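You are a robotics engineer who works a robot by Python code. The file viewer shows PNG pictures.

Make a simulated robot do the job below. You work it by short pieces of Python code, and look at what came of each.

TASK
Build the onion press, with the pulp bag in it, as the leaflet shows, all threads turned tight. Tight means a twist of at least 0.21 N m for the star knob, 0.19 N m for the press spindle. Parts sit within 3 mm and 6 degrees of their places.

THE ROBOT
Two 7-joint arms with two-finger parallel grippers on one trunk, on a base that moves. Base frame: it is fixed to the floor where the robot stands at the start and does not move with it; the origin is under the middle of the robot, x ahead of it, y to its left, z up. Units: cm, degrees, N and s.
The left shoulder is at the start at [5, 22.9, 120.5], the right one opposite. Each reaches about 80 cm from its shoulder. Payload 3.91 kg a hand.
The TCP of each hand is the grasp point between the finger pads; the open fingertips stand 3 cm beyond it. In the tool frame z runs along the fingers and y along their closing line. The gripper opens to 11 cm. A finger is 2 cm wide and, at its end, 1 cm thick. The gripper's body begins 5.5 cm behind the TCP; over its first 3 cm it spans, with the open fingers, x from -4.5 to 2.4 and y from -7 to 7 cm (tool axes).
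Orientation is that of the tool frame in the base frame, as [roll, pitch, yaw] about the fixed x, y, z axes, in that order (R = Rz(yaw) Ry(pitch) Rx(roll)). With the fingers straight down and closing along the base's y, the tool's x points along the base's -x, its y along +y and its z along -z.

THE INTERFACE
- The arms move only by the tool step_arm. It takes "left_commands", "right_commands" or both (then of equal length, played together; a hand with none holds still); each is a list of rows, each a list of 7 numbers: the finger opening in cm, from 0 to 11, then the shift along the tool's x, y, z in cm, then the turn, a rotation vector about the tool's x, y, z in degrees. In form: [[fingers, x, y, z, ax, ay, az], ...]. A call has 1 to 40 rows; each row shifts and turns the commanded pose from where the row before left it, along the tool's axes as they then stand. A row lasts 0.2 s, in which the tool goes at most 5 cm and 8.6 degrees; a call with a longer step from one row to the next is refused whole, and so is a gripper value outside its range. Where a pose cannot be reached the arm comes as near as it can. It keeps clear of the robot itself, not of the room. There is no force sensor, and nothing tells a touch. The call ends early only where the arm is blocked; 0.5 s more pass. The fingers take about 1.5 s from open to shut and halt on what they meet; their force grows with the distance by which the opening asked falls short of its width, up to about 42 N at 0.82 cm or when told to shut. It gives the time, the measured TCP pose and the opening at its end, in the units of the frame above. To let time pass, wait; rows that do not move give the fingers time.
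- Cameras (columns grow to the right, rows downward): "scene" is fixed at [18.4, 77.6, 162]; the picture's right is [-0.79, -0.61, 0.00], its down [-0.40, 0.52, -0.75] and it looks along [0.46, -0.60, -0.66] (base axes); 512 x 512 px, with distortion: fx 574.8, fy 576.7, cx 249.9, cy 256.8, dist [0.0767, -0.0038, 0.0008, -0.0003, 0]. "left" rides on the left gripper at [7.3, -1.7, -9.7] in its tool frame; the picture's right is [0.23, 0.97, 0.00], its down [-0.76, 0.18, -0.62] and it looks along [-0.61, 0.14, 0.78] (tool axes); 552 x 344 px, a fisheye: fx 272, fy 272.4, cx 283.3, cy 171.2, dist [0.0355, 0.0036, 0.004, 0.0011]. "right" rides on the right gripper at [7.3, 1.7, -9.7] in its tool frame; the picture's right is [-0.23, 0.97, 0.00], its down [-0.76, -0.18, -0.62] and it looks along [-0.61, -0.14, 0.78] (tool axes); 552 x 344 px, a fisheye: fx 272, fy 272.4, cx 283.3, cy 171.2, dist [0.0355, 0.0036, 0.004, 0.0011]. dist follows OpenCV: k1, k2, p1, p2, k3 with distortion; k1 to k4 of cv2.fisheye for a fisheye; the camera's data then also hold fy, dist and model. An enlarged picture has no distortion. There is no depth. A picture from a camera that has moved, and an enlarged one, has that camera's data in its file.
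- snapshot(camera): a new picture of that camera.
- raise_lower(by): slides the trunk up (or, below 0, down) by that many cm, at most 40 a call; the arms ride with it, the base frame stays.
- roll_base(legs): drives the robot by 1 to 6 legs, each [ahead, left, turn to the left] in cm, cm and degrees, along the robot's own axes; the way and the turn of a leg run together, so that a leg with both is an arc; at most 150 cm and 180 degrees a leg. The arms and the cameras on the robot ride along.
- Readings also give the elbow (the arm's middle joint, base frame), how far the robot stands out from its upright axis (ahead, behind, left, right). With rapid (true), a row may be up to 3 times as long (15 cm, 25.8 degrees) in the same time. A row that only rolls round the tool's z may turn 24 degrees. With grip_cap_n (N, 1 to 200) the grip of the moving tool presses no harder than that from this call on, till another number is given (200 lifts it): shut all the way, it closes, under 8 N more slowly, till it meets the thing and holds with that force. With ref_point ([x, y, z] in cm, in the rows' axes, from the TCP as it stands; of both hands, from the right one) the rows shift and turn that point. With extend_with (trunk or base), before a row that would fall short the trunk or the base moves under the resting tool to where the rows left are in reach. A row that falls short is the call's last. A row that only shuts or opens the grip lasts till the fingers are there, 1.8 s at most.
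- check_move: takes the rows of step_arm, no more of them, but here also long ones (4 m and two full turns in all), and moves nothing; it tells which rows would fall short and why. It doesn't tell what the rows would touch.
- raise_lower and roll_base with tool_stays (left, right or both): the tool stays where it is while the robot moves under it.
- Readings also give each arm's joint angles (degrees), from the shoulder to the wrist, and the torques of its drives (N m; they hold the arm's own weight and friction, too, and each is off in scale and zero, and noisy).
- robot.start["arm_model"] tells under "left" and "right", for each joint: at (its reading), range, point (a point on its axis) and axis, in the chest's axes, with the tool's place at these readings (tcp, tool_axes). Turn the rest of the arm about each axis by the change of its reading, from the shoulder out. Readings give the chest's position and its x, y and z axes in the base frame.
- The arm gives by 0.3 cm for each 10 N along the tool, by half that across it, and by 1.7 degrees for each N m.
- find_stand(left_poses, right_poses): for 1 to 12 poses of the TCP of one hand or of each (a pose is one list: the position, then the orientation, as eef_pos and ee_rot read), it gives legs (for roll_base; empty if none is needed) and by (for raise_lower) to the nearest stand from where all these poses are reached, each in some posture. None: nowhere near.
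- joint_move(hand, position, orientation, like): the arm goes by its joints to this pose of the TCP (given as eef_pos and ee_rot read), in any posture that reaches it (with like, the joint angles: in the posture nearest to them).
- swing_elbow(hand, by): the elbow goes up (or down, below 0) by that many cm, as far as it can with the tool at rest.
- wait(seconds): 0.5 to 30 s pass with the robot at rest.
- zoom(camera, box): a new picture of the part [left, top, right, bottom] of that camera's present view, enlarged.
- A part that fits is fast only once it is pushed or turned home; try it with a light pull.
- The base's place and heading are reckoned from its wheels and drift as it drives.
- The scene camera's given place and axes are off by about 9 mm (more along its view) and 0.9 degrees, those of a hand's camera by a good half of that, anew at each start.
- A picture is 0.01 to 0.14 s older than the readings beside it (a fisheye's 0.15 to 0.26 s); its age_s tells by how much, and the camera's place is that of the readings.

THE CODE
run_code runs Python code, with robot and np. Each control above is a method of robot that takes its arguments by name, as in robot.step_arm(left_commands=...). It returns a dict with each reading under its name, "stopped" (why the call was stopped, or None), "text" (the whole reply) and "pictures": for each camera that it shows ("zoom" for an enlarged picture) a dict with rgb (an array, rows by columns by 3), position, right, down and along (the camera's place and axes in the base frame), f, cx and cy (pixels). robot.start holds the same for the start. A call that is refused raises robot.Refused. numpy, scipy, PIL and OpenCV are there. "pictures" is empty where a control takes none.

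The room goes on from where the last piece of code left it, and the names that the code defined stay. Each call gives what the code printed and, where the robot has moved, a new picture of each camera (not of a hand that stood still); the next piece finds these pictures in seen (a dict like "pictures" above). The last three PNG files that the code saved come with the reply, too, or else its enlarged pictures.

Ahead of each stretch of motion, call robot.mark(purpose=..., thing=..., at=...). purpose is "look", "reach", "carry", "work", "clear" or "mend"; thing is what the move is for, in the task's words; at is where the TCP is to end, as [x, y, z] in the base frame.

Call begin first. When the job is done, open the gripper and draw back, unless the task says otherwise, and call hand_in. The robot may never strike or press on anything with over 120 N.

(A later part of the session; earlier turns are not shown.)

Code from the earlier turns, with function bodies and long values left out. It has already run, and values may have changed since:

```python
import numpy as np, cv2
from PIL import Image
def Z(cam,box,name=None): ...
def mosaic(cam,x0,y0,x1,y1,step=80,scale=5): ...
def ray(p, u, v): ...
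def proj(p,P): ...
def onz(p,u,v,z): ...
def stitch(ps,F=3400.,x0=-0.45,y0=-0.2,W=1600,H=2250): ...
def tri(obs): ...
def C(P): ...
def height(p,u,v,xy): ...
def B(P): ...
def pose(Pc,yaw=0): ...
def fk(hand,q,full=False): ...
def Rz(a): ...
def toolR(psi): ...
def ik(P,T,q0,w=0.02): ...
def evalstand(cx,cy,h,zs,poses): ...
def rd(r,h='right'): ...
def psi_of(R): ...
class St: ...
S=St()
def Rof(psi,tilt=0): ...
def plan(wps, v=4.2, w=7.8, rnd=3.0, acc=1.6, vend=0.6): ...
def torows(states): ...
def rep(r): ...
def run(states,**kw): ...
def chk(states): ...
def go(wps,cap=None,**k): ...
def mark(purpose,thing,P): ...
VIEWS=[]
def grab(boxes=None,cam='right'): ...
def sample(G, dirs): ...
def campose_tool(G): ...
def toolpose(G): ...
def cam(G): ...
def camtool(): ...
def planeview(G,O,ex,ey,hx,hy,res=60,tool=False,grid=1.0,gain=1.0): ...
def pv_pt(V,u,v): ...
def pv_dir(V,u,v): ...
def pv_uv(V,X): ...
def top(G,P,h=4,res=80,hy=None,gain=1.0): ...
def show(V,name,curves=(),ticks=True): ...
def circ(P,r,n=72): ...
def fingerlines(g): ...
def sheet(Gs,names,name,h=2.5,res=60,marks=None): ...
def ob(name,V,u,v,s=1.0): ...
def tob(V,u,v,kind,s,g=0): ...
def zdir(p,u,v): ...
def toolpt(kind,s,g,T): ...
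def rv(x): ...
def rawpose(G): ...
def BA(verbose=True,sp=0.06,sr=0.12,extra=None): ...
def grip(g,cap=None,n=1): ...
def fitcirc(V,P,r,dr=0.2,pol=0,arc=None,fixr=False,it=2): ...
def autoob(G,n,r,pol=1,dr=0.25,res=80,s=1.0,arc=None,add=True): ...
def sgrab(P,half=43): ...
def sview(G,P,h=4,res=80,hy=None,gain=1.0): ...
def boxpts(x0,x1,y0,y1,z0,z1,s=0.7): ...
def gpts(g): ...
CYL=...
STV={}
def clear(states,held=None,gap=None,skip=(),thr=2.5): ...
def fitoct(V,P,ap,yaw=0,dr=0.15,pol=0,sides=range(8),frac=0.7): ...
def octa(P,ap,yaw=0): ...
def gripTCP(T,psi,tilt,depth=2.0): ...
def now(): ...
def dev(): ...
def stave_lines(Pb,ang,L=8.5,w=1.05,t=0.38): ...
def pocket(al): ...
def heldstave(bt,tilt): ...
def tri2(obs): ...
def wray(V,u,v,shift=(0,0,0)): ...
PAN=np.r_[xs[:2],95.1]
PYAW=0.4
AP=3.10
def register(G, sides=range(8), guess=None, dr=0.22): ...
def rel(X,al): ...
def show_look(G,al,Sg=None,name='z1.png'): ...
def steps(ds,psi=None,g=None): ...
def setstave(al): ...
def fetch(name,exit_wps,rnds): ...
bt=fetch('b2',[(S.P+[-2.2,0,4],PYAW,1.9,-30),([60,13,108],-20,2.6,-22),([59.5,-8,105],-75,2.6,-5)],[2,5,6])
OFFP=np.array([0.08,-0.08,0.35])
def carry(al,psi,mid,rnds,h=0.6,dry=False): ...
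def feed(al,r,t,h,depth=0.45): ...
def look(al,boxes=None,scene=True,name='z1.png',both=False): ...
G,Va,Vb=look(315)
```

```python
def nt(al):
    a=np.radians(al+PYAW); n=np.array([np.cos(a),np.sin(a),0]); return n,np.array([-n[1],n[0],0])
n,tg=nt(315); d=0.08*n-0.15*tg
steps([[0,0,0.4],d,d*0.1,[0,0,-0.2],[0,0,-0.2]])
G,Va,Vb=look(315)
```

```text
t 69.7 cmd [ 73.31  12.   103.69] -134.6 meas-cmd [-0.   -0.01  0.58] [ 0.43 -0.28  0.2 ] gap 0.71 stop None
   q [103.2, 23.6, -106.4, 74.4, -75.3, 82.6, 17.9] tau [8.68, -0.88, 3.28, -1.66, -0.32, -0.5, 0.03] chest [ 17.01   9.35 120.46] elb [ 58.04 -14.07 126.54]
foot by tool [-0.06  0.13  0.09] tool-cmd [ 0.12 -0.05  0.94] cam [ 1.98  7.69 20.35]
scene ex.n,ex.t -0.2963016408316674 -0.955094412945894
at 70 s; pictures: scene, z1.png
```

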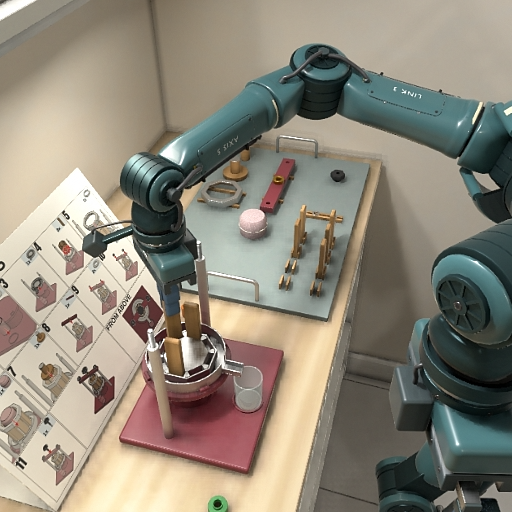

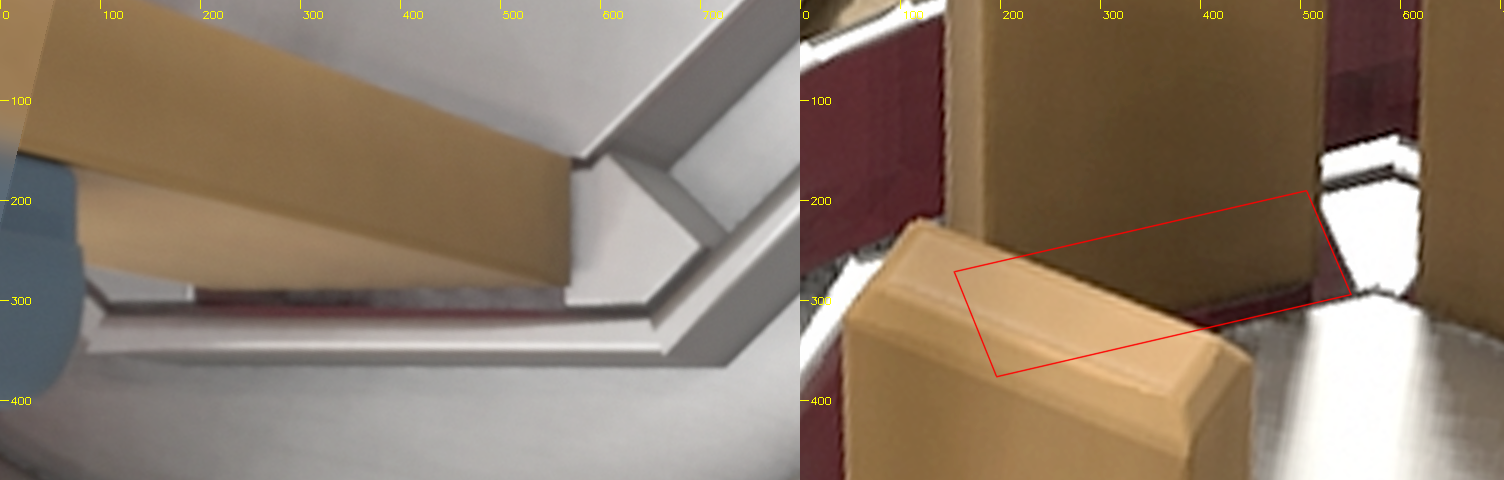

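```python
mark('mend','stave',S.P+[0,0,0.75])
steps([[0,0,0.4],[0,0,0.35]])
G,Va,Vb=look(315)
```

```text
t 70.6 cmd [ 73.31  12.   104.44] -134.6 meas-cmd [ 0.19 -0.07  0.17] [ 0.07 -0.07  0.3 ] gap 0.71 stop None
   q [104.5, 23.3, -108.0, 74.1, -73.7, 82.3, 17.4] tau [13.27, -0.64, 6.14, -2.3, -0.23, -0.09, -0.03] chest [ 17.21   9.29 120.34] elb [ 58.3  -13.98 126.9 ]
foot by tool [0.05 0.02 0.34] tool-cmd [ 0.18 -0.18  0.44] cam [ 2.15  7.69 20.55]
scene ex.n,ex.t -0.2963016408316674 -0.955094412945894
at 71 s; pictures: scene, z1.png
```

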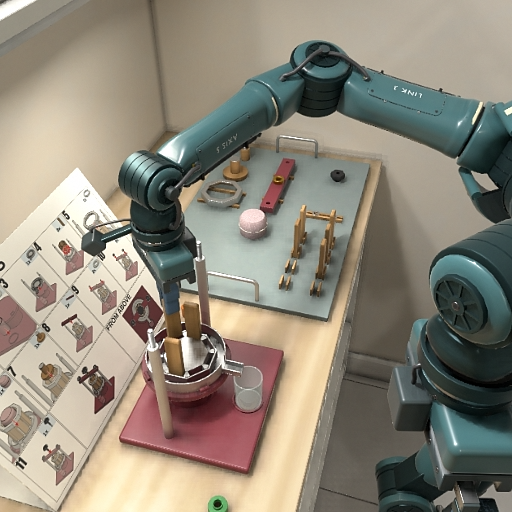

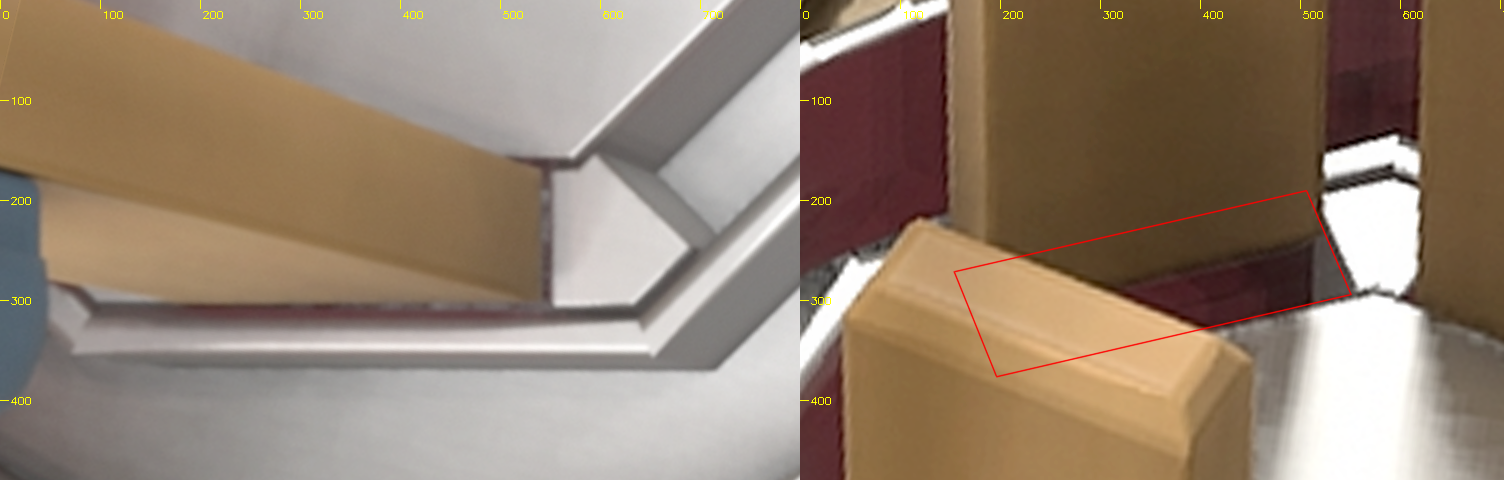

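```python
ims=[]
for G_ in VIEWS[-4:]:
    V=planeview(G_,[0,0,9.32],[1,0,0],[0,1,0],2.2,1.0,160,tool=True,gain=1.3); ims.append(show(V,None,[np.array([[1.095,-0.4,9.32],[1.095,0.4,9.32]])]))
Image.fromarray(np.vstack([np.hstack(ims[:2]),np.hstack(ims[2:])])).save('z1.png')
for P_,psi_,tilt_,r_ in S.log[-4:]: print(P_,rd(r_)[0]-P_,r_['right_joint angles'],C(r_['chest position']),r_['trunk travel left (down, up)'],r_['chest axes'])
```

```text
[ 73.35  11.93 104.79] [ 0.02 -0.32  0.03] [103.8, 24.1, -106.5, 74.6, -74.8, 83.3, 17.7] [ 17.24   9.32 120.41] [-42.5, 7.8] [[0.8031, 0.5958, 0.0], [-0.5958, 0.8031, 0.0], [0.0, 0.0, 1.0]]
[ 73.37  12.18 103.69] [-0.05 -0.15  0.59] [103.3, 23.3, -106.5, 74.0, -75.2, 82.8, 18.0] [ 17.01   9.34 120.47] [-42.5, 7.8] [[0.8032, 0.5957, 0.0012], [-0.5957, 0.8032, 0.0001], [-0.0009, -0.0008, 1.0]]
[ 73.31  12.   103.69] [-0.   -0.01  0.58] [103.2, 23.6, -106.4, 74.4, -75.3, 82.6, 17.9] [ 17.01   9.35 120.46] [-42.5, 7.8] [[0.8032, 0.5958, 0.0011], [-0.5958, 0.8032, -0.0001], [-0.0009, -0.0006, 1.0]]
[ 73.31  12.   104.44] [ 0.19 -0.07  0.17] [104.5, 23.3, -108.0, 74.1, -73.7, 82.3, 17.4] [ 17.21   9.29 120.34] [-42.5, 7.8] [[0.8031, 0.5958, 0.0001], [-0.5958, 0.8031, -0.0001], [-0.0002, 0.0, 1.0]]
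at 71 s; pictures: z1.png
```

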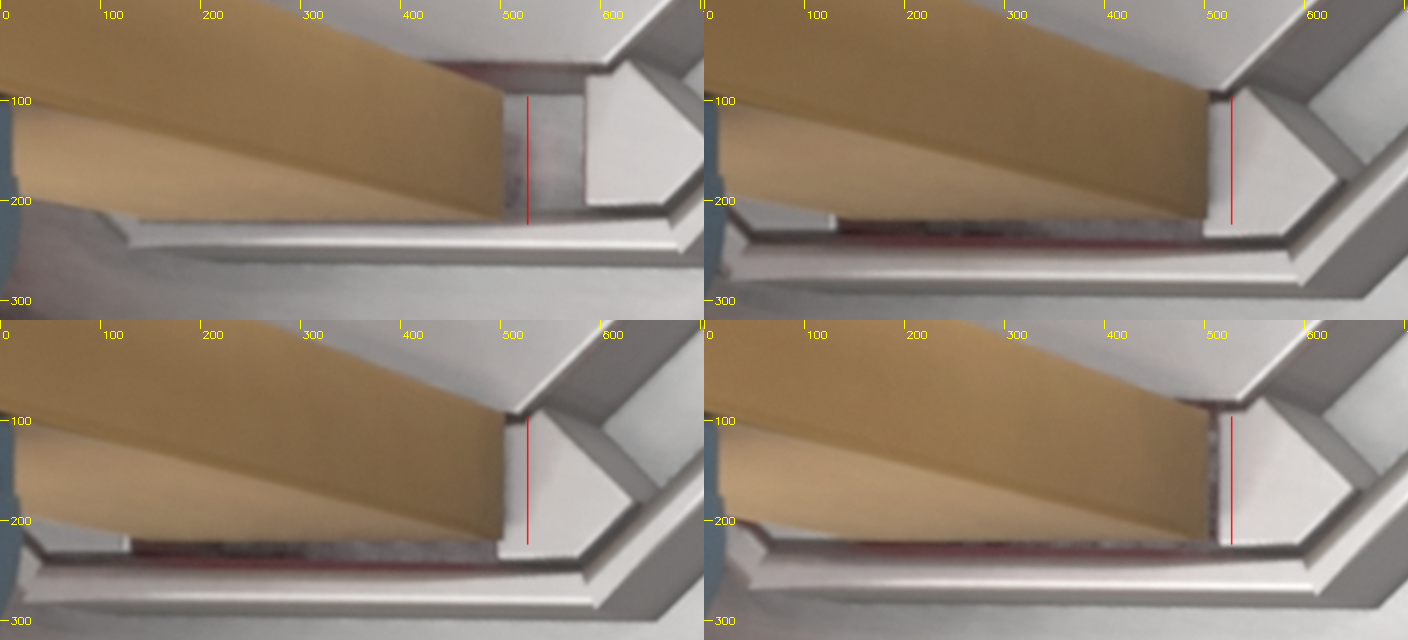

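```python
mark('carry','stave',S.P+[0,0,-1.6])
def nudge(al,r,t,dz):
    n,tg=nt(al); d=-r*n-t*tg; steps([d+[0,0,-dz*0.4],[0,0,-dz*0.6]])
nudge(315,0.02,0.11,0.15)
G,Va,Vb=look(315)
```

```text
t 71.0 cmd [ 73.22  11.93 104.29] -134.6 meas-cmd [0.06 0.03 0.4 ] [0.07 0.07 0.4 ] gap 0.71 stop None
   q [104.5, 23.6, -108.0, 74.8, -73.8, 82.2, 17.8] tau [13.41, 0.14, 6.12, -2.23, -0.28, -0.19, 0.02] chest [ 17.22   9.28 120.35] elb [ 58.22 -13.75 127.02]
foot by tool [-0.08 -0.06  0.36] tool-cmd [ 0.12 -0.07  0.61] cam [ 1.99  7.63 20.57]
scene ex.n,ex.t -0.2963016408316674 -0.955094412945894
at 71 s; pictures: scene, z1.png
```

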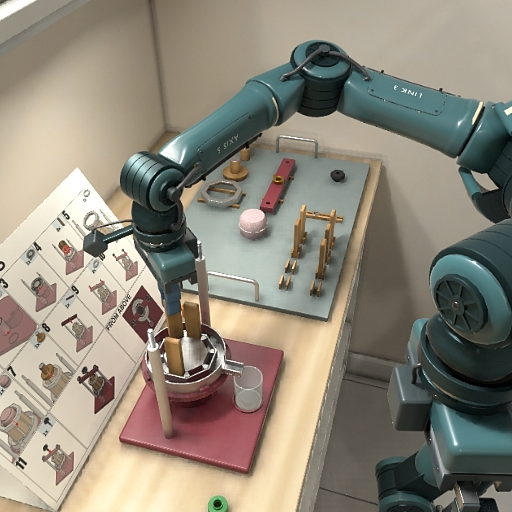

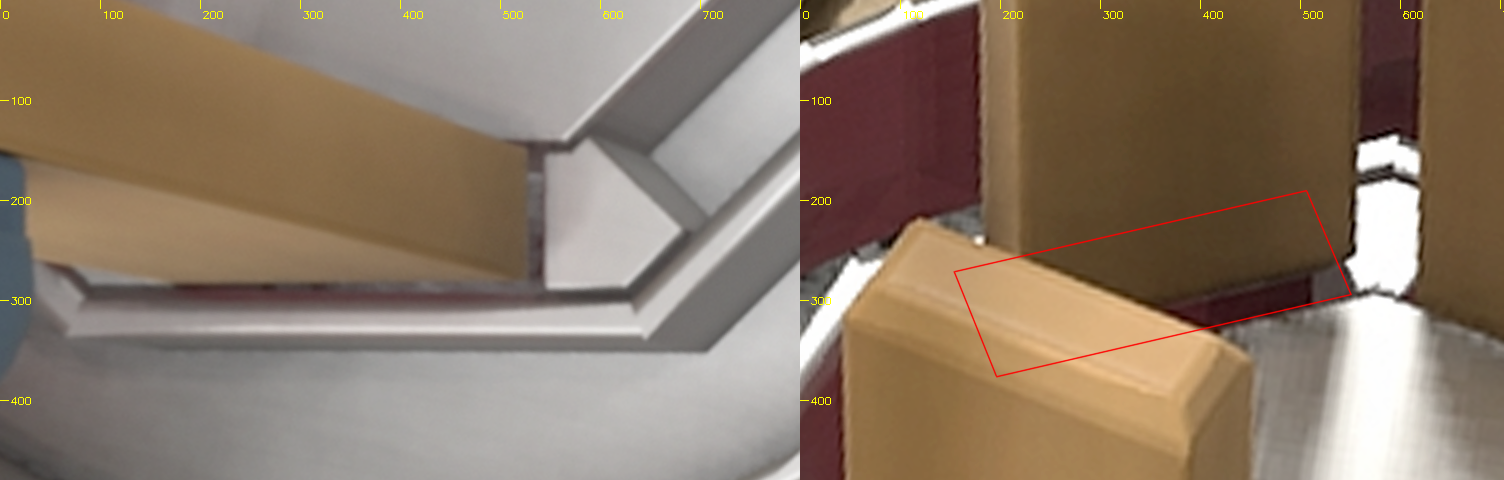

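```python
def settle(t=0.6):
    r=robot.wait(seconds=t); S.r=r; rep(r); return r
settle(0.7)
G,Va,Vb=look(315)
print(G['tiles'][0]['age_s'],G['Sg']['tiles'][0]['age_s'])
```

```text
t 71.7 cmd [ 73.22  11.93 104.29] -134.6 meas-cmd [ 0.07 -0.05  0.16] [0.14 0.   0.3 ] gap 0.71 stop None
   q [104.4, 23.6, -108.0, 74.8, -73.8, 82.1, 17.8] tau [12.96, -0.04, 6.2, -2.09, -0.23, -0.17, 0.0] chest [ 17.23   9.27 120.35] elb [ 58.22 -13.75 127.02]
foot by tool [ 0.01 -0.1   0.15] tool-cmd [ 0.16 -0.17  0.4 ] cam [ 2.13  7.58 20.36]
scene ex.n,ex.t -0.2963016408316674 -0.955094412945894
0.221 0.073
at 72 s; pictures: scene, z1.png
```

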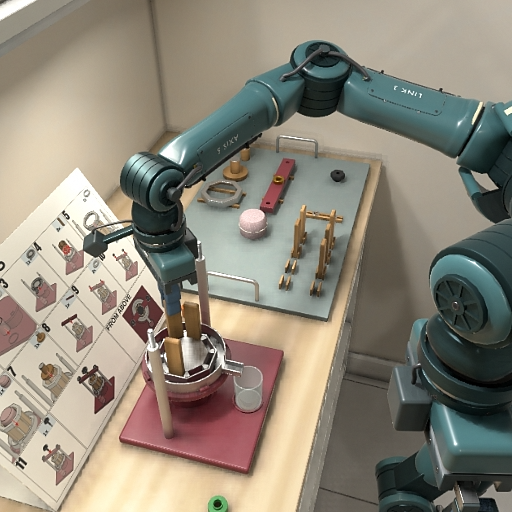

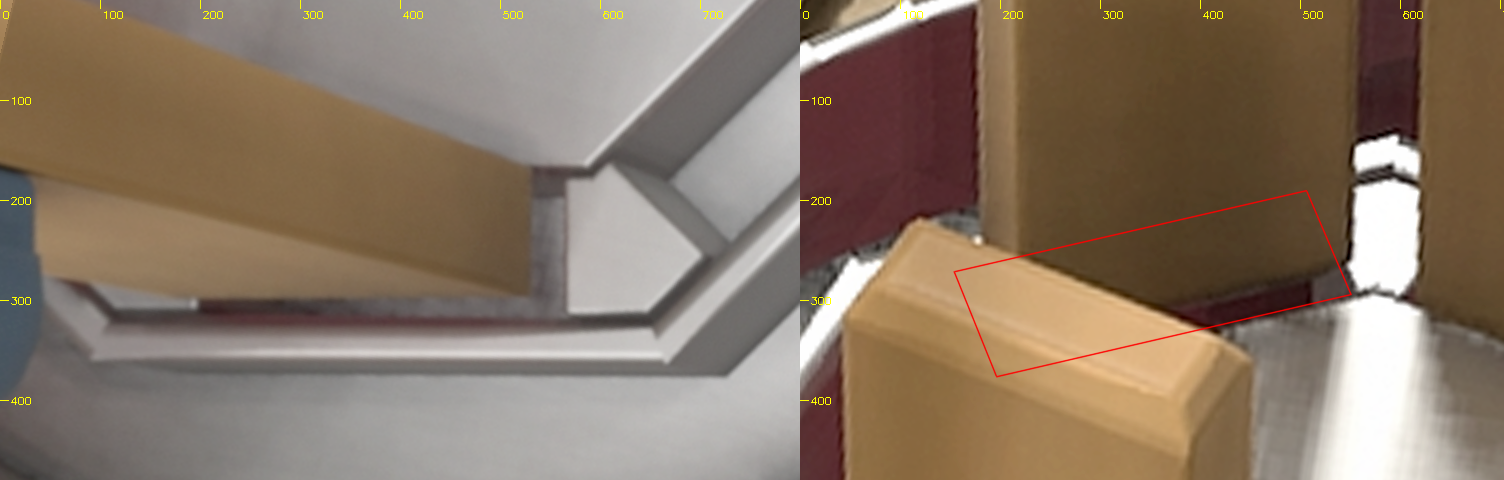

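```python
n,tg=nt(315); d=0.08*n+0.05*tg
steps([d,[0,0,0],[0,0,-0.15],[0,0,-0.2],[0,0,-0.2],[0,0,0],[0,0,0]])
G,Va,Vb=look(315)
```

```text
t 73.2 cmd [ 73.32  11.91 103.74] -134.6 meas-cmd [ 0.07 -0.15  0.07] [-0.07  0.21  0.3 ] gap 0.71 stop None
   q [103.8, 23.6, -108.2, 74.7, -74.2, 81.6, 17.7] tau [13.19, 0.06, 5.91, -2.22, -0.38, -0.16, 0.04] chest [ 17.22   9.28 120.35] elb [ 58.33 -13.86 126.59]
foot by tool [ 0.09 -0.09 -0.43] tool-cmd [ 0.15 -0.2   0.36] cam [ 2.22  7.62 19.76]
scene ex.n,ex.t -0.2963016408316674 -0.955094412945894
at 73 s; pictures: scene, right, z1.png
```

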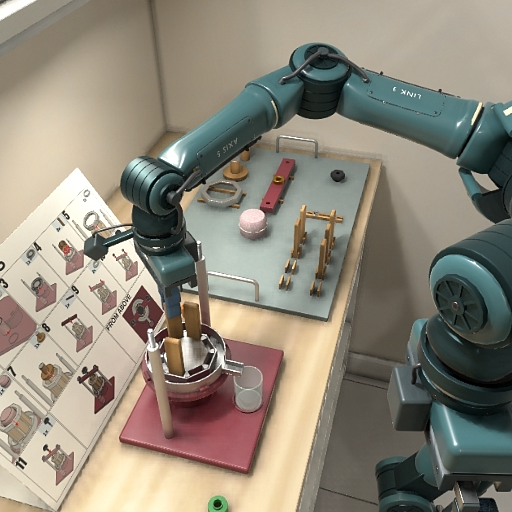

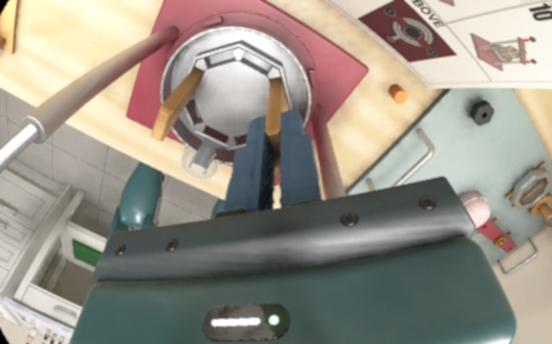

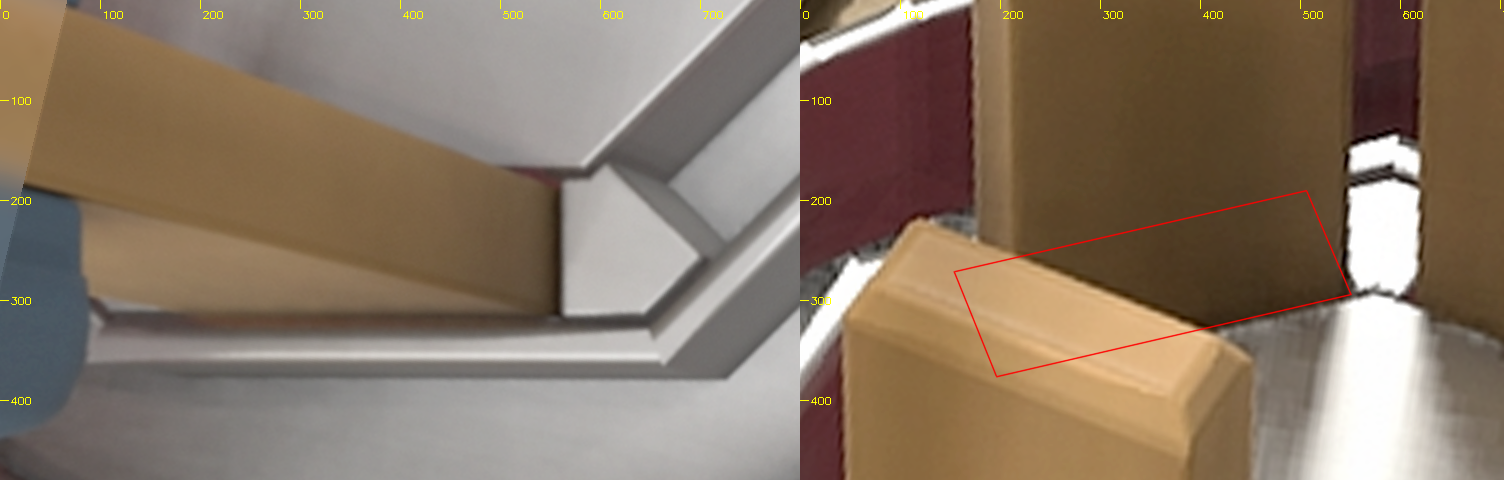

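```python
def seat(al,dz):
    steps([[0,0,-dz*0.4],[0,0,-dz*0.4],[0,0,-dz*0.2]])
    mark('clear','stave',S.P+[0,0,4]); grip(1.7); setstave(al)
def hold(st,n=4): return np.vstack([st]+[st[-1:]]*n)
def carry(al,psi,mid,rnds,h=0.45,dry=False):
    psi=psi+PYAW; Ph=pocket(al)+[0,0,h]-Rof(psi,0)@bt-OFFP
    st=plan([(S.P+[0,0,7],-90.9,0,0)]+mid+[(np.r_[Ph[:2],114.6],psi,0,0),(Ph,psi,0,0)],rnd=[3]+rnds+[2],acc=1.3,vend=0.35,v=4.2); print(len(st),Ph)
    clear(st,heldstave(bt,0),gap=0.8,skip=['disc']); r=chk(st); assert 'every row' in r['text']
    if dry: return st
    mark('carry','stave',Ph-[0,0,1.8]); run(hold(st))
seat(315,0.95)
bt=fetch('a2',[(S.P+[0,0,5.5],S.psi,1.7,0),([65,13,109.5],-120,2.6,0),([57,-6,106],-97,2.6,0)],[2,5,7])
bt[0]-=0.08
OFFP=np.array([0.12,-0.1,0.36])
carry(0,-90,[([59,0,112],-90.5,0,0),([66,13.5,114.6],-90,0,0)],[7,4])
G,Va,Vb=look(0)
```

```text
t 74.0 cmd [ 73.32  11.91 102.79] -134.6 meas-cmd [-0.02 -0.14  0.3 ] [-0.    0.14  0.3 ] gap 0.71 stop None
   q [103.0, 23.7, -108.4, 74.8, -74.7, 80.7, 17.8] tau [11.53, 0.18, 5.08, -1.82, -0.51, -0.29, 0.05] chest [ 17.2    9.28 120.36] elb [ 58.15 -14.23 126.24]
t 74.6 cmd [ 73.32  11.91 102.79] -134.6 meas-cmd [ 0.01 -0.19  0.06] [-0.    0.14  0.3 ] gap 1.69 stop None
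   q [102.9, 23.7, -108.5, 74.9, -74.8, 80.5, 17.9] tau [13.14, 0.13, 6.1, -2.02, -0.3, -0.15, 0.0] chest [ 17.22   9.28 120.35] elb [ 58.51 -14.05 126.28]
15
clear {'studR': (1.56, 0.0), 'p270': (0.54, 0.0), 'p315': (-0.14, 1.3)}
15 rows: every row is in reach
t 78.0 cmd [ 55.77 -17.36  95.5 ] -90.9 meas-cmd [-0.18 -0.05  0.31] [0.  0.  0.2] gap 2.56 stop None
   q [100.1, 91.3, -113.2, 131.4, -98.9, 80.4, -32.8] tau [4.56, -0.75, 5.67, 0.22, -0.25, -0.13, 0.06] chest [ 17.07   9.32 120.57] elb [ 37.52 -40.88 120.09]
t 79.6 cmd [ 55.77 -17.36  95.5 ] -90.9 meas-cmd [-0.19 -0.06  0.32] [-0.  -0.1  0.1] gap 0.7 stop None
   q [100.1, 91.4, -113.1, 131.5, -99.0, 80.4, -32.8] tau [4.35, -1.08, 5.44, -0.02, -0.21, -0.19, 0.0] chest [ 17.06   9.31 120.57] elb [ 37.52 -40.88 120.09]
dev [-0.05 -0.04  0.28] [-0.19 -0.06  0.32] bt [-0.05  0.12  9.55]
18 [ 74.3   14.58 104.74]
clear {'sta3': (2.4, 0.0), 'p90': (2.26, 18.0), 'p315': (0.65, 14.3)}
18 rows: every row is in reach
t 84.1 cmd [ 74.3   14.58 104.74] -89.6 meas-cmd [ 0.05 -0.05  0.04] [ 0.1 -0.2  0.2] gap 0.67 stop None
   q [101.6, 18.5, -104.0, 67.1, -75.9, 84.7, -28.4] tau [13.58, -0.22, 6.03, -2.01, -0.22, -0.2, -0.01] chest [ 17.16   9.44 120.53] elb [ 58.68 -11.47 125.97]
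foot by tool [0.06 0.04 0.46] tool-cmd [ 0.16 -0.09  0.37] cam [ 2.11  7.69 20.82]
scene ex.n,ex.t -0.8674691163179943 -0.49749103734085315
at 84 s; pictures: scene, right, z1.png
```

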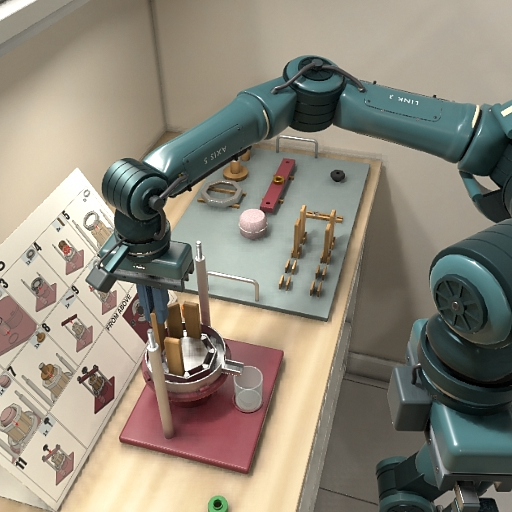

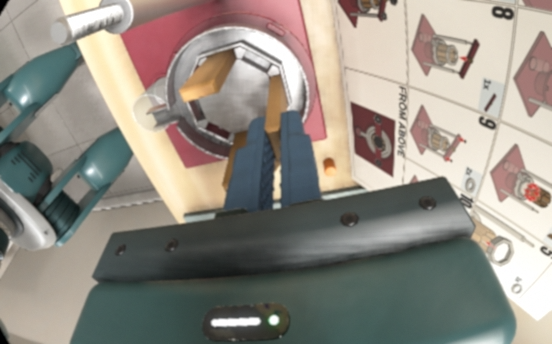

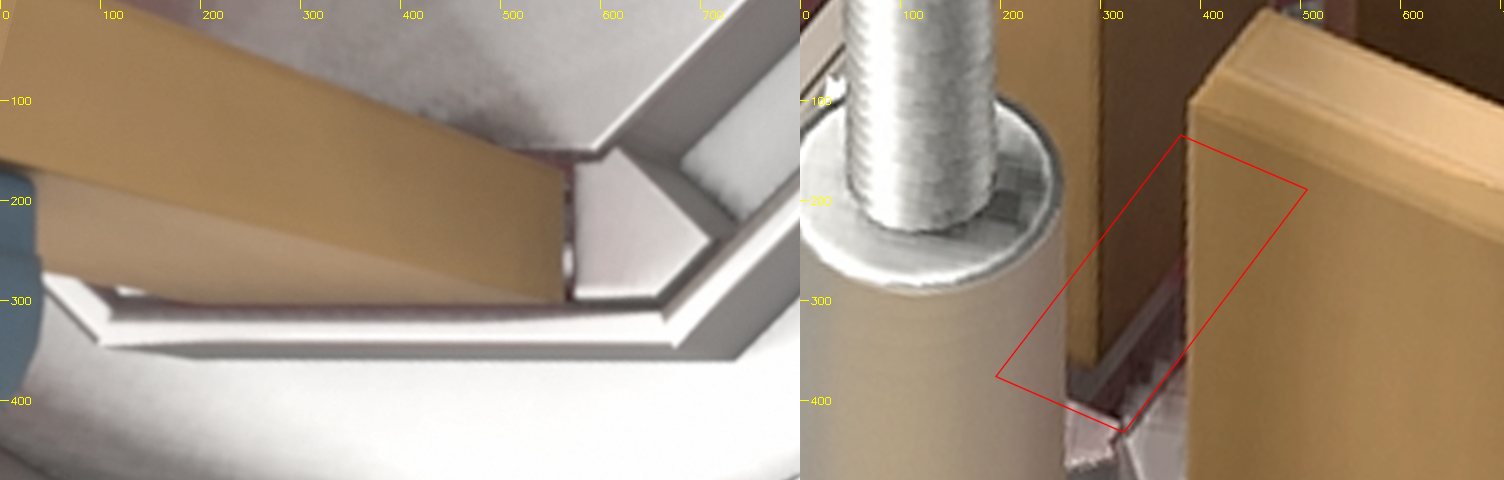

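```python
def feed(al,r,t,h,depth=0.4):
    n,tg=nt(al); d=-r*n-t*tg; print('corr',d); rest=h+depth-0.2
    steps([d+[0,0,-0.1],[0,0,-0.1]]+[[0,0,-rest/4]]*4+[[0,0,0]]*2)
feed(0,0.08,0.15,0.48)
G,Va,Vb=look(0)
```

```text
corr [-0.08 -0.15 -0.  ]
t 85.8 cmd [ 74.22  14.43 103.86] -89.6 meas-cmd [ 0.   -0.25  0.29] [ 0.1 -0.1  0.2] gap 0.67 stop None
   q [100.9, 19.1, -104.3, 68.1, -76.4, 83.8, -28.0] tau [13.66, 0.47, 6.08, -1.94, -0.24, -0.16, 0.0] chest [ 17.16   9.44 120.53] elb [ 59.04 -11.74 125.84]
foot by tool [-0.06 -0.24 -0.28] tool-cmd [ 0.12 -0.21  0.51] cam [ 1.99  7.43 20.08]
scene ex.n,ex.t -0.8674691163179943 -0.49749103734085315
at 86 s; pictures: scene, right, z1.png
```

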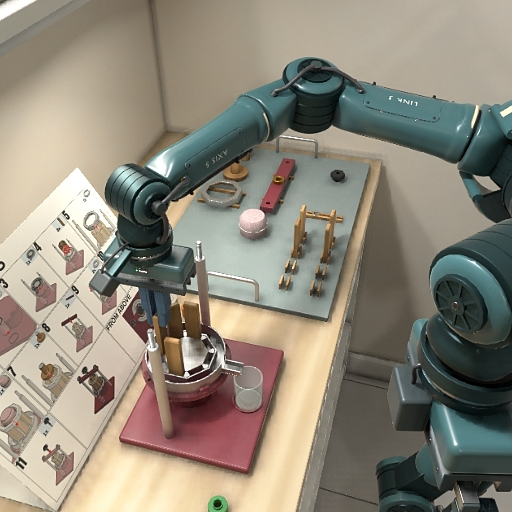

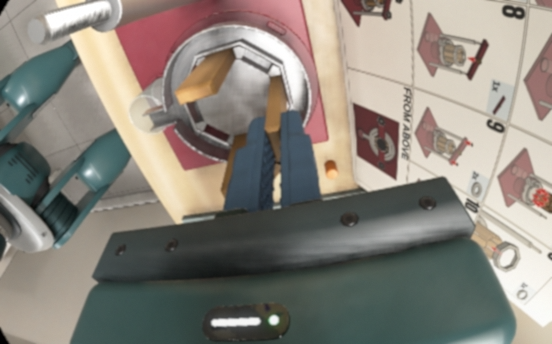

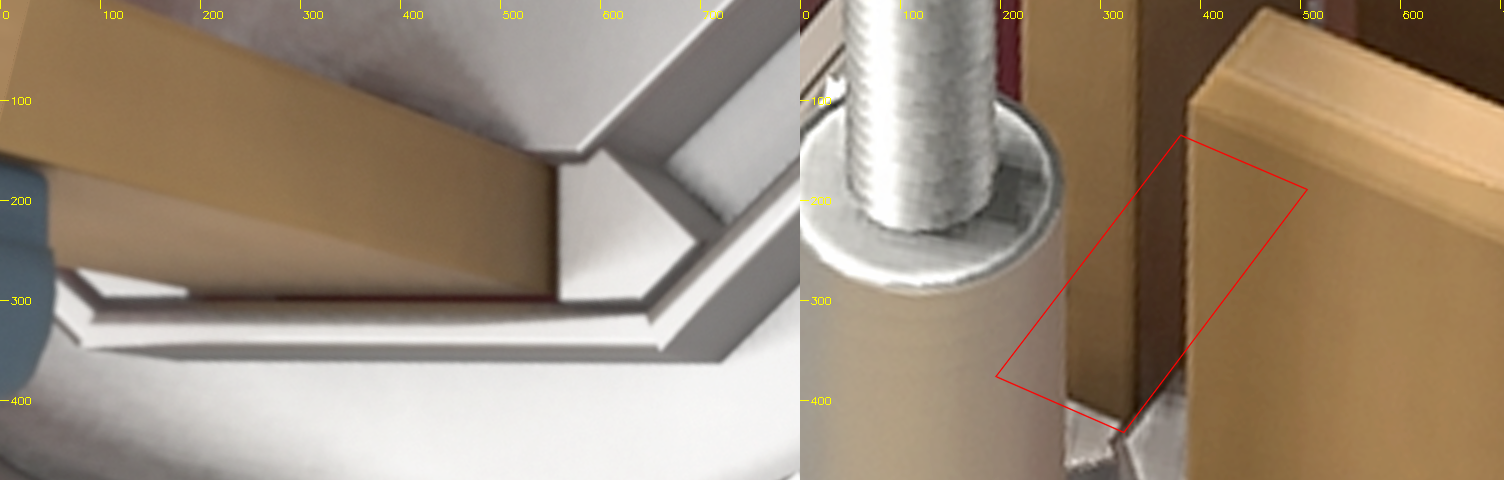

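```python
steps([[0.02,0.06,-0.35]]); seat(0,0.62)
bt=fetch('b3',[(S.P+[0,0,5.5],S.psi,1.7,0),([66,13.5,109.5],-90,2.6,0),([61,-4,106],-90.5,2.6,0)],[2,4,7])
OFFP=np.array([0.12,-0.12,0.40])
carry(45,-45,[([61,-2,112],-72,0,0),([65,13,114.6],-53,0,0)],[7,4])
G,Va,Vb=look(45)
```

```text
t 86.5 cmd [ 74.24  14.49 103.51] -89.6 meas-cmd [ 0.08 -0.12  0.11] [ 0.1 -0.2  0.2] gap 0.67 stop None
   q [100.5, 19.0, -104.5, 68.1, -76.7, 83.4, -27.9] tau [13.11, -0.24, 5.96, -2.24, -0.17, -0.19, -0.04] chest [ 17.17   9.44 120.53] elb [ 58.75 -11.27 125.43]
t 87.3 cmd [ 74.24  14.49 102.89] -89.6 meas-cmd [-0.02 -0.06  0.26] [ 0.  -0.3  0.2] gap 0.67 stop None
   q [100.1, 18.8, -104.7, 68.0, -77.0, 83.1, -27.8] tau [11.35, 0.03, 5.16, -1.67, -0.23, -0.5, -0.07] chest [ 17.14   9.43 120.53] elb [ 58.9  -11.28 125.17]
t 87.9 cmd [ 74.24  14.49 102.89] -89.6 meas-cmd [ 0.1  -0.12  0.09] [-0.1  0.1  0.3] gap 1.68 stop None
   q [99.8, 18.6, -104.7, 67.5, -76.7, 83.3, -28.1] tau [13.16, 0.39, 6.16, -1.68, -0.22, -0.23, -0.02] chest [ 17.16   9.44 120.52] elb [ 59.17 -11.45 125.13]
16
clear {'sta3': (2.14, 16.0), 'p270': (1.84, 0.0), 'p90': (1.69, 0.0), 'p315': (0.61, 0.0), 'p0': (-0.18, 0.0)}
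16 rows: every row is in reach
t 91.4 cmd [ 61.69 -22.14  95.5 ] -90.9 meas-cmd [0.01 0.07 0.26] [-0.2  0.   0.1] gap 2.54 stop None
   q [102.8, 89.4, -113.9, 116.0, -94.9, 80.2, -46.6] tau [4.91, -2.16, 5.96, -0.64, -0.29, -0.25, 0.07] chest [ 17.16   9.44 120.49] elb [ 38.42 -40.71 119.89]
t 92.8 cmd [ 61.69 -22.14  95.5 ] -90.9 meas-cmd [0.02 0.09 0.26] [-0.2  0.   0.1] gap 0.68 stop None
   q [102.8, 89.4, -113.9, 116.1, -94.9, 80.1, -46.5] tau [5.15, -1.84, 6.24, -0.56, -0.2, -0.14, -0.01] chest [ 17.16   9.44 120.49] elb [ 38.44 -40.61 120.18]
dev [ 0.11 -0.08  0.36] [0.02 0.09 0.26] bt [-0.09 -0.01  9.56]
19 [ 73.17  17.08 104.71]
clear {'stb4': (2.45, 2.0), 'p90': (0.41, 18.0), 'p0': (0.67, 15.0)}
19 rows: every row is in reach
t 97.5 cmd [ 73.17  17.08 104.71] -44.6 meas-cmd [-0.03 -0.02 -0.12] [-0.   0.   0.2] gap 0.68 stop None
   q [101.4, 15.0, -103.5, 66.1, -75.7, 84.9, -70.8] tau [13.47, 0.35, 6.03, -2.23, -0.2, -0.12, -0.02] chest [ 17.05   9.37 120.2 ] elb [ 58.49  -9.15 125.83]
foot by tool [-0.02  0.07  0.25] tool-cmd [ 0.05 -0.08  0.2 ] cam [ 2.06  7.78 20.58]
scene ex.n,ex.t -0.9667985612348646 0.25553970727500547
at 98 s; pictures: scene, right, z1.png
```

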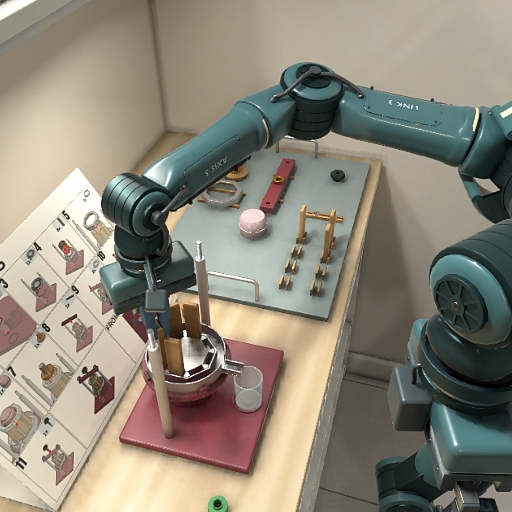

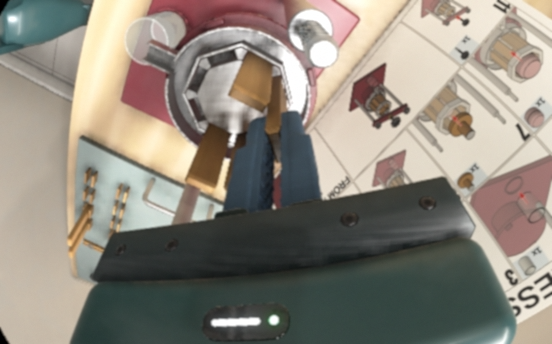

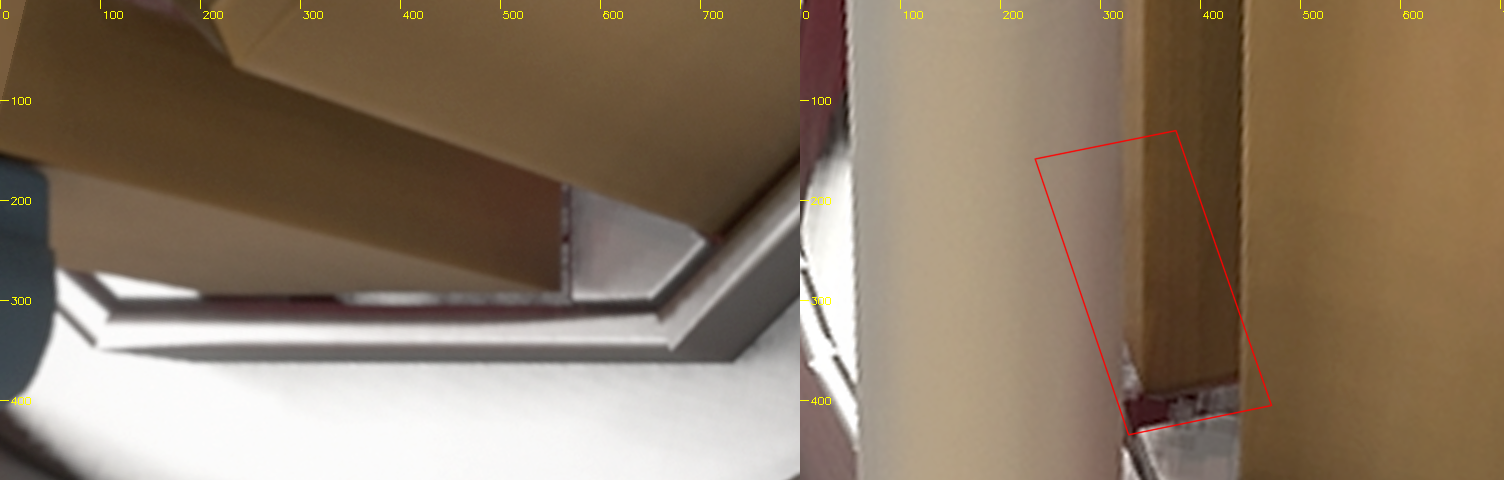

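```python
feed(45,-0.02,0.12,0.35)
G,Va,Vb=look(45)
```

```text
corr [ 0.1  -0.07  0.  ]
t 99.2 cmd [ 73.27  17.01 103.96] -44.6 meas-cmd [ 0.06 -0.07  0.07] [-0.   0.   0.2] gap 0.68 stop None
   q [100.7, 15.1, -103.8, 66.0, -76.0, 84.4, -71.0] tau [13.41, -0.08, 5.78, -2.0, -0.22, -0.15, -0.02] chest [ 17.05   9.37 120.2 ] elb [ 58.73  -9.54 125.34]
foot by tool [-0.   -0.1  -0.37] tool-cmd [ 0.09 -0.15  0.33] cam [ 2.03  7.54 19.99]
scene ex.n,ex.t -0.9667985612348646 0.25553970727500547
at 99 s; pictures: scene, right, z1.png
```

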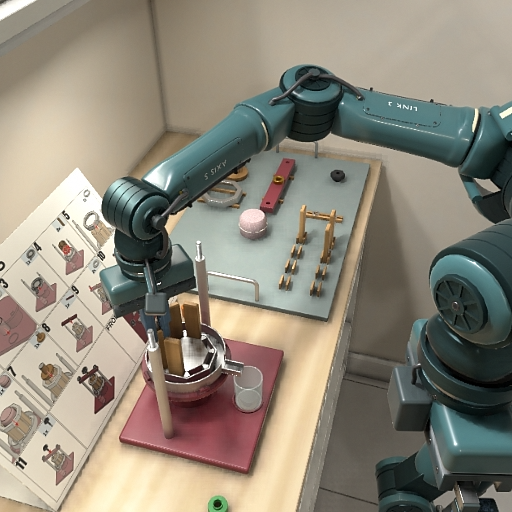

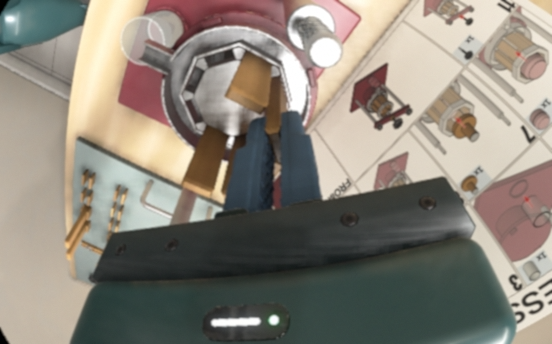

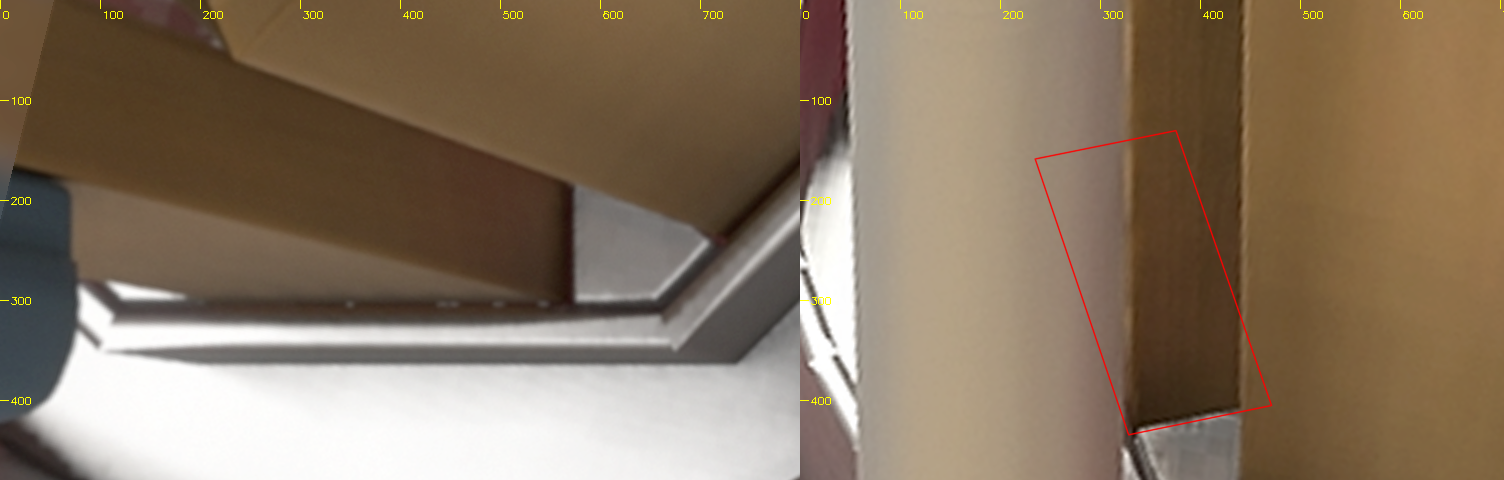

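```python
seat(45,0.98)
bt=fetch('a3',[(S.P+[0,0,5.5],S.psi,1.7,0),([64,14,109.5],-58,2.6,0),([57,-8,106],-85,2.6,0)],[2,4,7])
def carry2(al,psi,mid,rnds,h=0.45):
    psi=psi+PYAW; Ph=pocket(al)+[0,0,h]-Rof(psi,0)@bt-OFFP; n,tg=nt(al)
    st=plan([(S.P+[0,0,7],-90.9,0,0)]+mid+[(Ph+4.5*n+[0,0,2.6],psi,0,0),(Ph+[0,0,2.2],psi,0,0),(Ph,psi,0,0)],rnd=[3]+rnds+[2,1.2],acc=1.3,vend=0.35,v=4.2); print(len(st),Ph)
    clear(st,heldstave(bt,0),gap=0.8); r=chk(st); assert 'every row' in r['text']
    mark('carry','stave',Ph-[0,0,1.8]); run(hold(st))
CYL['disc']=(70.85,14.3,6.1,95.6); CYL['spout']=(63.9,14.3,1.3,94.8)
OFFP=np.array([0.10,-0.10,0.36])
carry2(225,-45,[([58,-5,107],-66,0,0)],[7])
G,Va,Vb=look(225)
```

```text
t 100.1 cmd [ 73.27  17.01 102.98] -44.6 meas-cmd [ 0.17 -0.05  0.13] [-0.   0.   0.2] gap 0.68 stop None
   q [99.9, 14.9, -104.0, 65.8, -76.5, 83.6, -71.0] tau [13.32, 0.18, 5.48, -1.67, -0.13, -0.28, 0.04] chest [ 17.05   9.37 120.2 ] elb [ 58.78  -9.13 125.42]
t 100.6 cmd [ 73.27  17.01 102.98] -44.6 meas-cmd [ 0.15 -0.04  0.12] [-0.07 -0.07  0.2 ] gap 1.72 stop None
   q [99.9, 14.9, -104.1, 65.9, -76.6, 83.6, -71.0] tau [13.56, 0.63, 5.75, -1.99, -0.21, -0.15, -0.02] chest [ 17.05   9.37 120.2 ] elb [ 58.78  -9.13 125.42]
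17
clear {'p90': (0.53, 1.3), 'p315': (1.89, 0.0), 'p0': (0.59, 0.0), 'p45': (-0.18, 0.0)}
17 rows: every row is in reach
t 104.9 cmd [ 55.7  -22.04  95.5 ] -90.9 meas-cmd [0.3  0.06 0.47] [0.1 0.1 0.2] gap 2.6 stop None
   q [104.3, 99.2, -114.0, 128.1, -97.8, 83.6, -44.0] tau [3.54, -1.63, 5.67, 0.19, -0.19, -0.21, 0.0] chest [ 17.22   9.38 120.11] elb [ 33.63 -41.71 118.32]
t 106.4 cmd [ 55.7  -22.04  95.5 ] -90.9 meas-cmd [0.23 0.02 0.36] [0.21 0.5  0.3 ] gap 0.72 stop None
   q [104.3, 99.0, -114.0, 127.8, -97.4, 83.9, -44.0] tau [3.87, -2.16, 6.5, -0.59, -0.54, -0.67, 0.04] chest [ 17.18   9.38 120.13] elb [ 33.58 -41.77 118.81]
dev [ 0.39 -0.08  0.55] [0.23 0.02 0.36] bt [-0.07 -0.18  9.66]
15 [ 68.15  11.91 104.85]
clear {'studR': (2.41, 15.0), 'disc': (-0.26, 15.0), 'sta4': (2.47, 2.0), 'p270': (0.58, 15.0), 'p315': (2.44, 14.0)}
15 rows: every row is in reach
t 110.3 cmd [ 68.15  11.91 104.85] -44.6 meas-cmd [ 0.13 -0.07  0.23] [-0.07 -0.35  0.2 ] gap 0.66 stop None
   q [102.7, 28.4, -100.3, 88.6, -79.0, 86.1, -61.2] tau [12.24, -0.04, 6.8, -1.52, -0.23, -0.16, -0.01] chest [ 17.24   9.39 119.78] elb [ 58.12 -16.42 125.76]
foot by tool [-0.06  0.1   0.58] tool-cmd [ 0.19 -0.12  0.49] cam [-2.12 -7.6  21.01]
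scene ex.n,ex.t 0.9292901755908487 -0.36935046981197894
at 110 s; pictures: scene, right, z1.png
```

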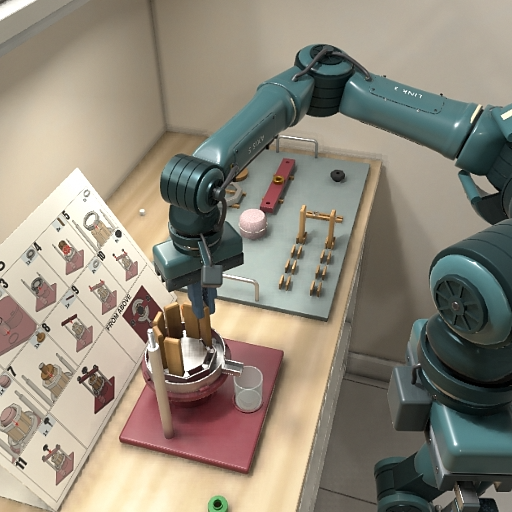

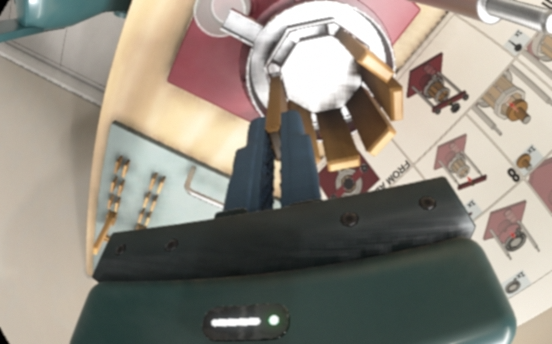

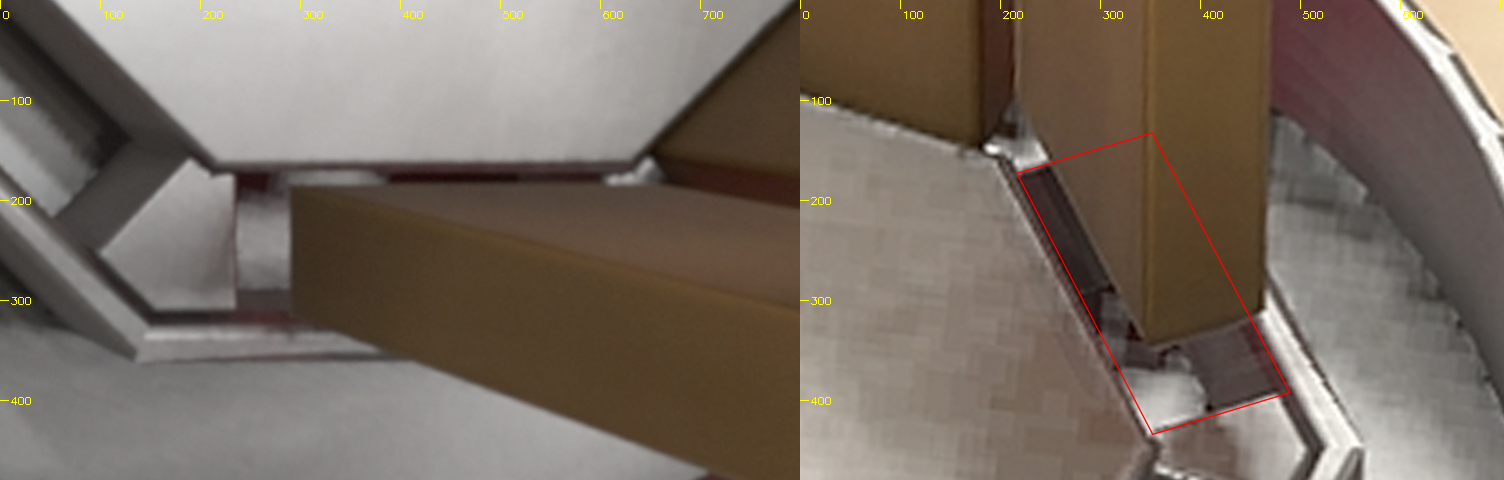

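```python
feed(225,-0.02,0.05,0.58)
G,Va,Vb=look(225)
```

```text
corr [-0.05  0.02  0.  ]
t 112.0 cmd [ 68.1   11.93 103.87] -44.6 meas-cmd [ 0.12 -0.12  0.24] [-0.14 -0.28  0.2 ] gap 0.66 stop None
   q [101.8, 28.4, -100.7, 88.9, -79.7, 85.2, -61.0] tau [12.26, -0.01, 6.8, -1.65, -0.25, -0.2, -0.05] chest [ 17.24   9.39 119.78] elb [ 58.3  -16.59 125.5 ]
foot by tool [ 0.01  0.06 -0.37] tool-cmd [ 0.15 -0.17  0.52] cam [-2.01 -7.64 20.06]
scene ex.n,ex.t 0.9292901755908487 -0.36935046981197894
at 112 s; pictures: scene, right, z1.png
```

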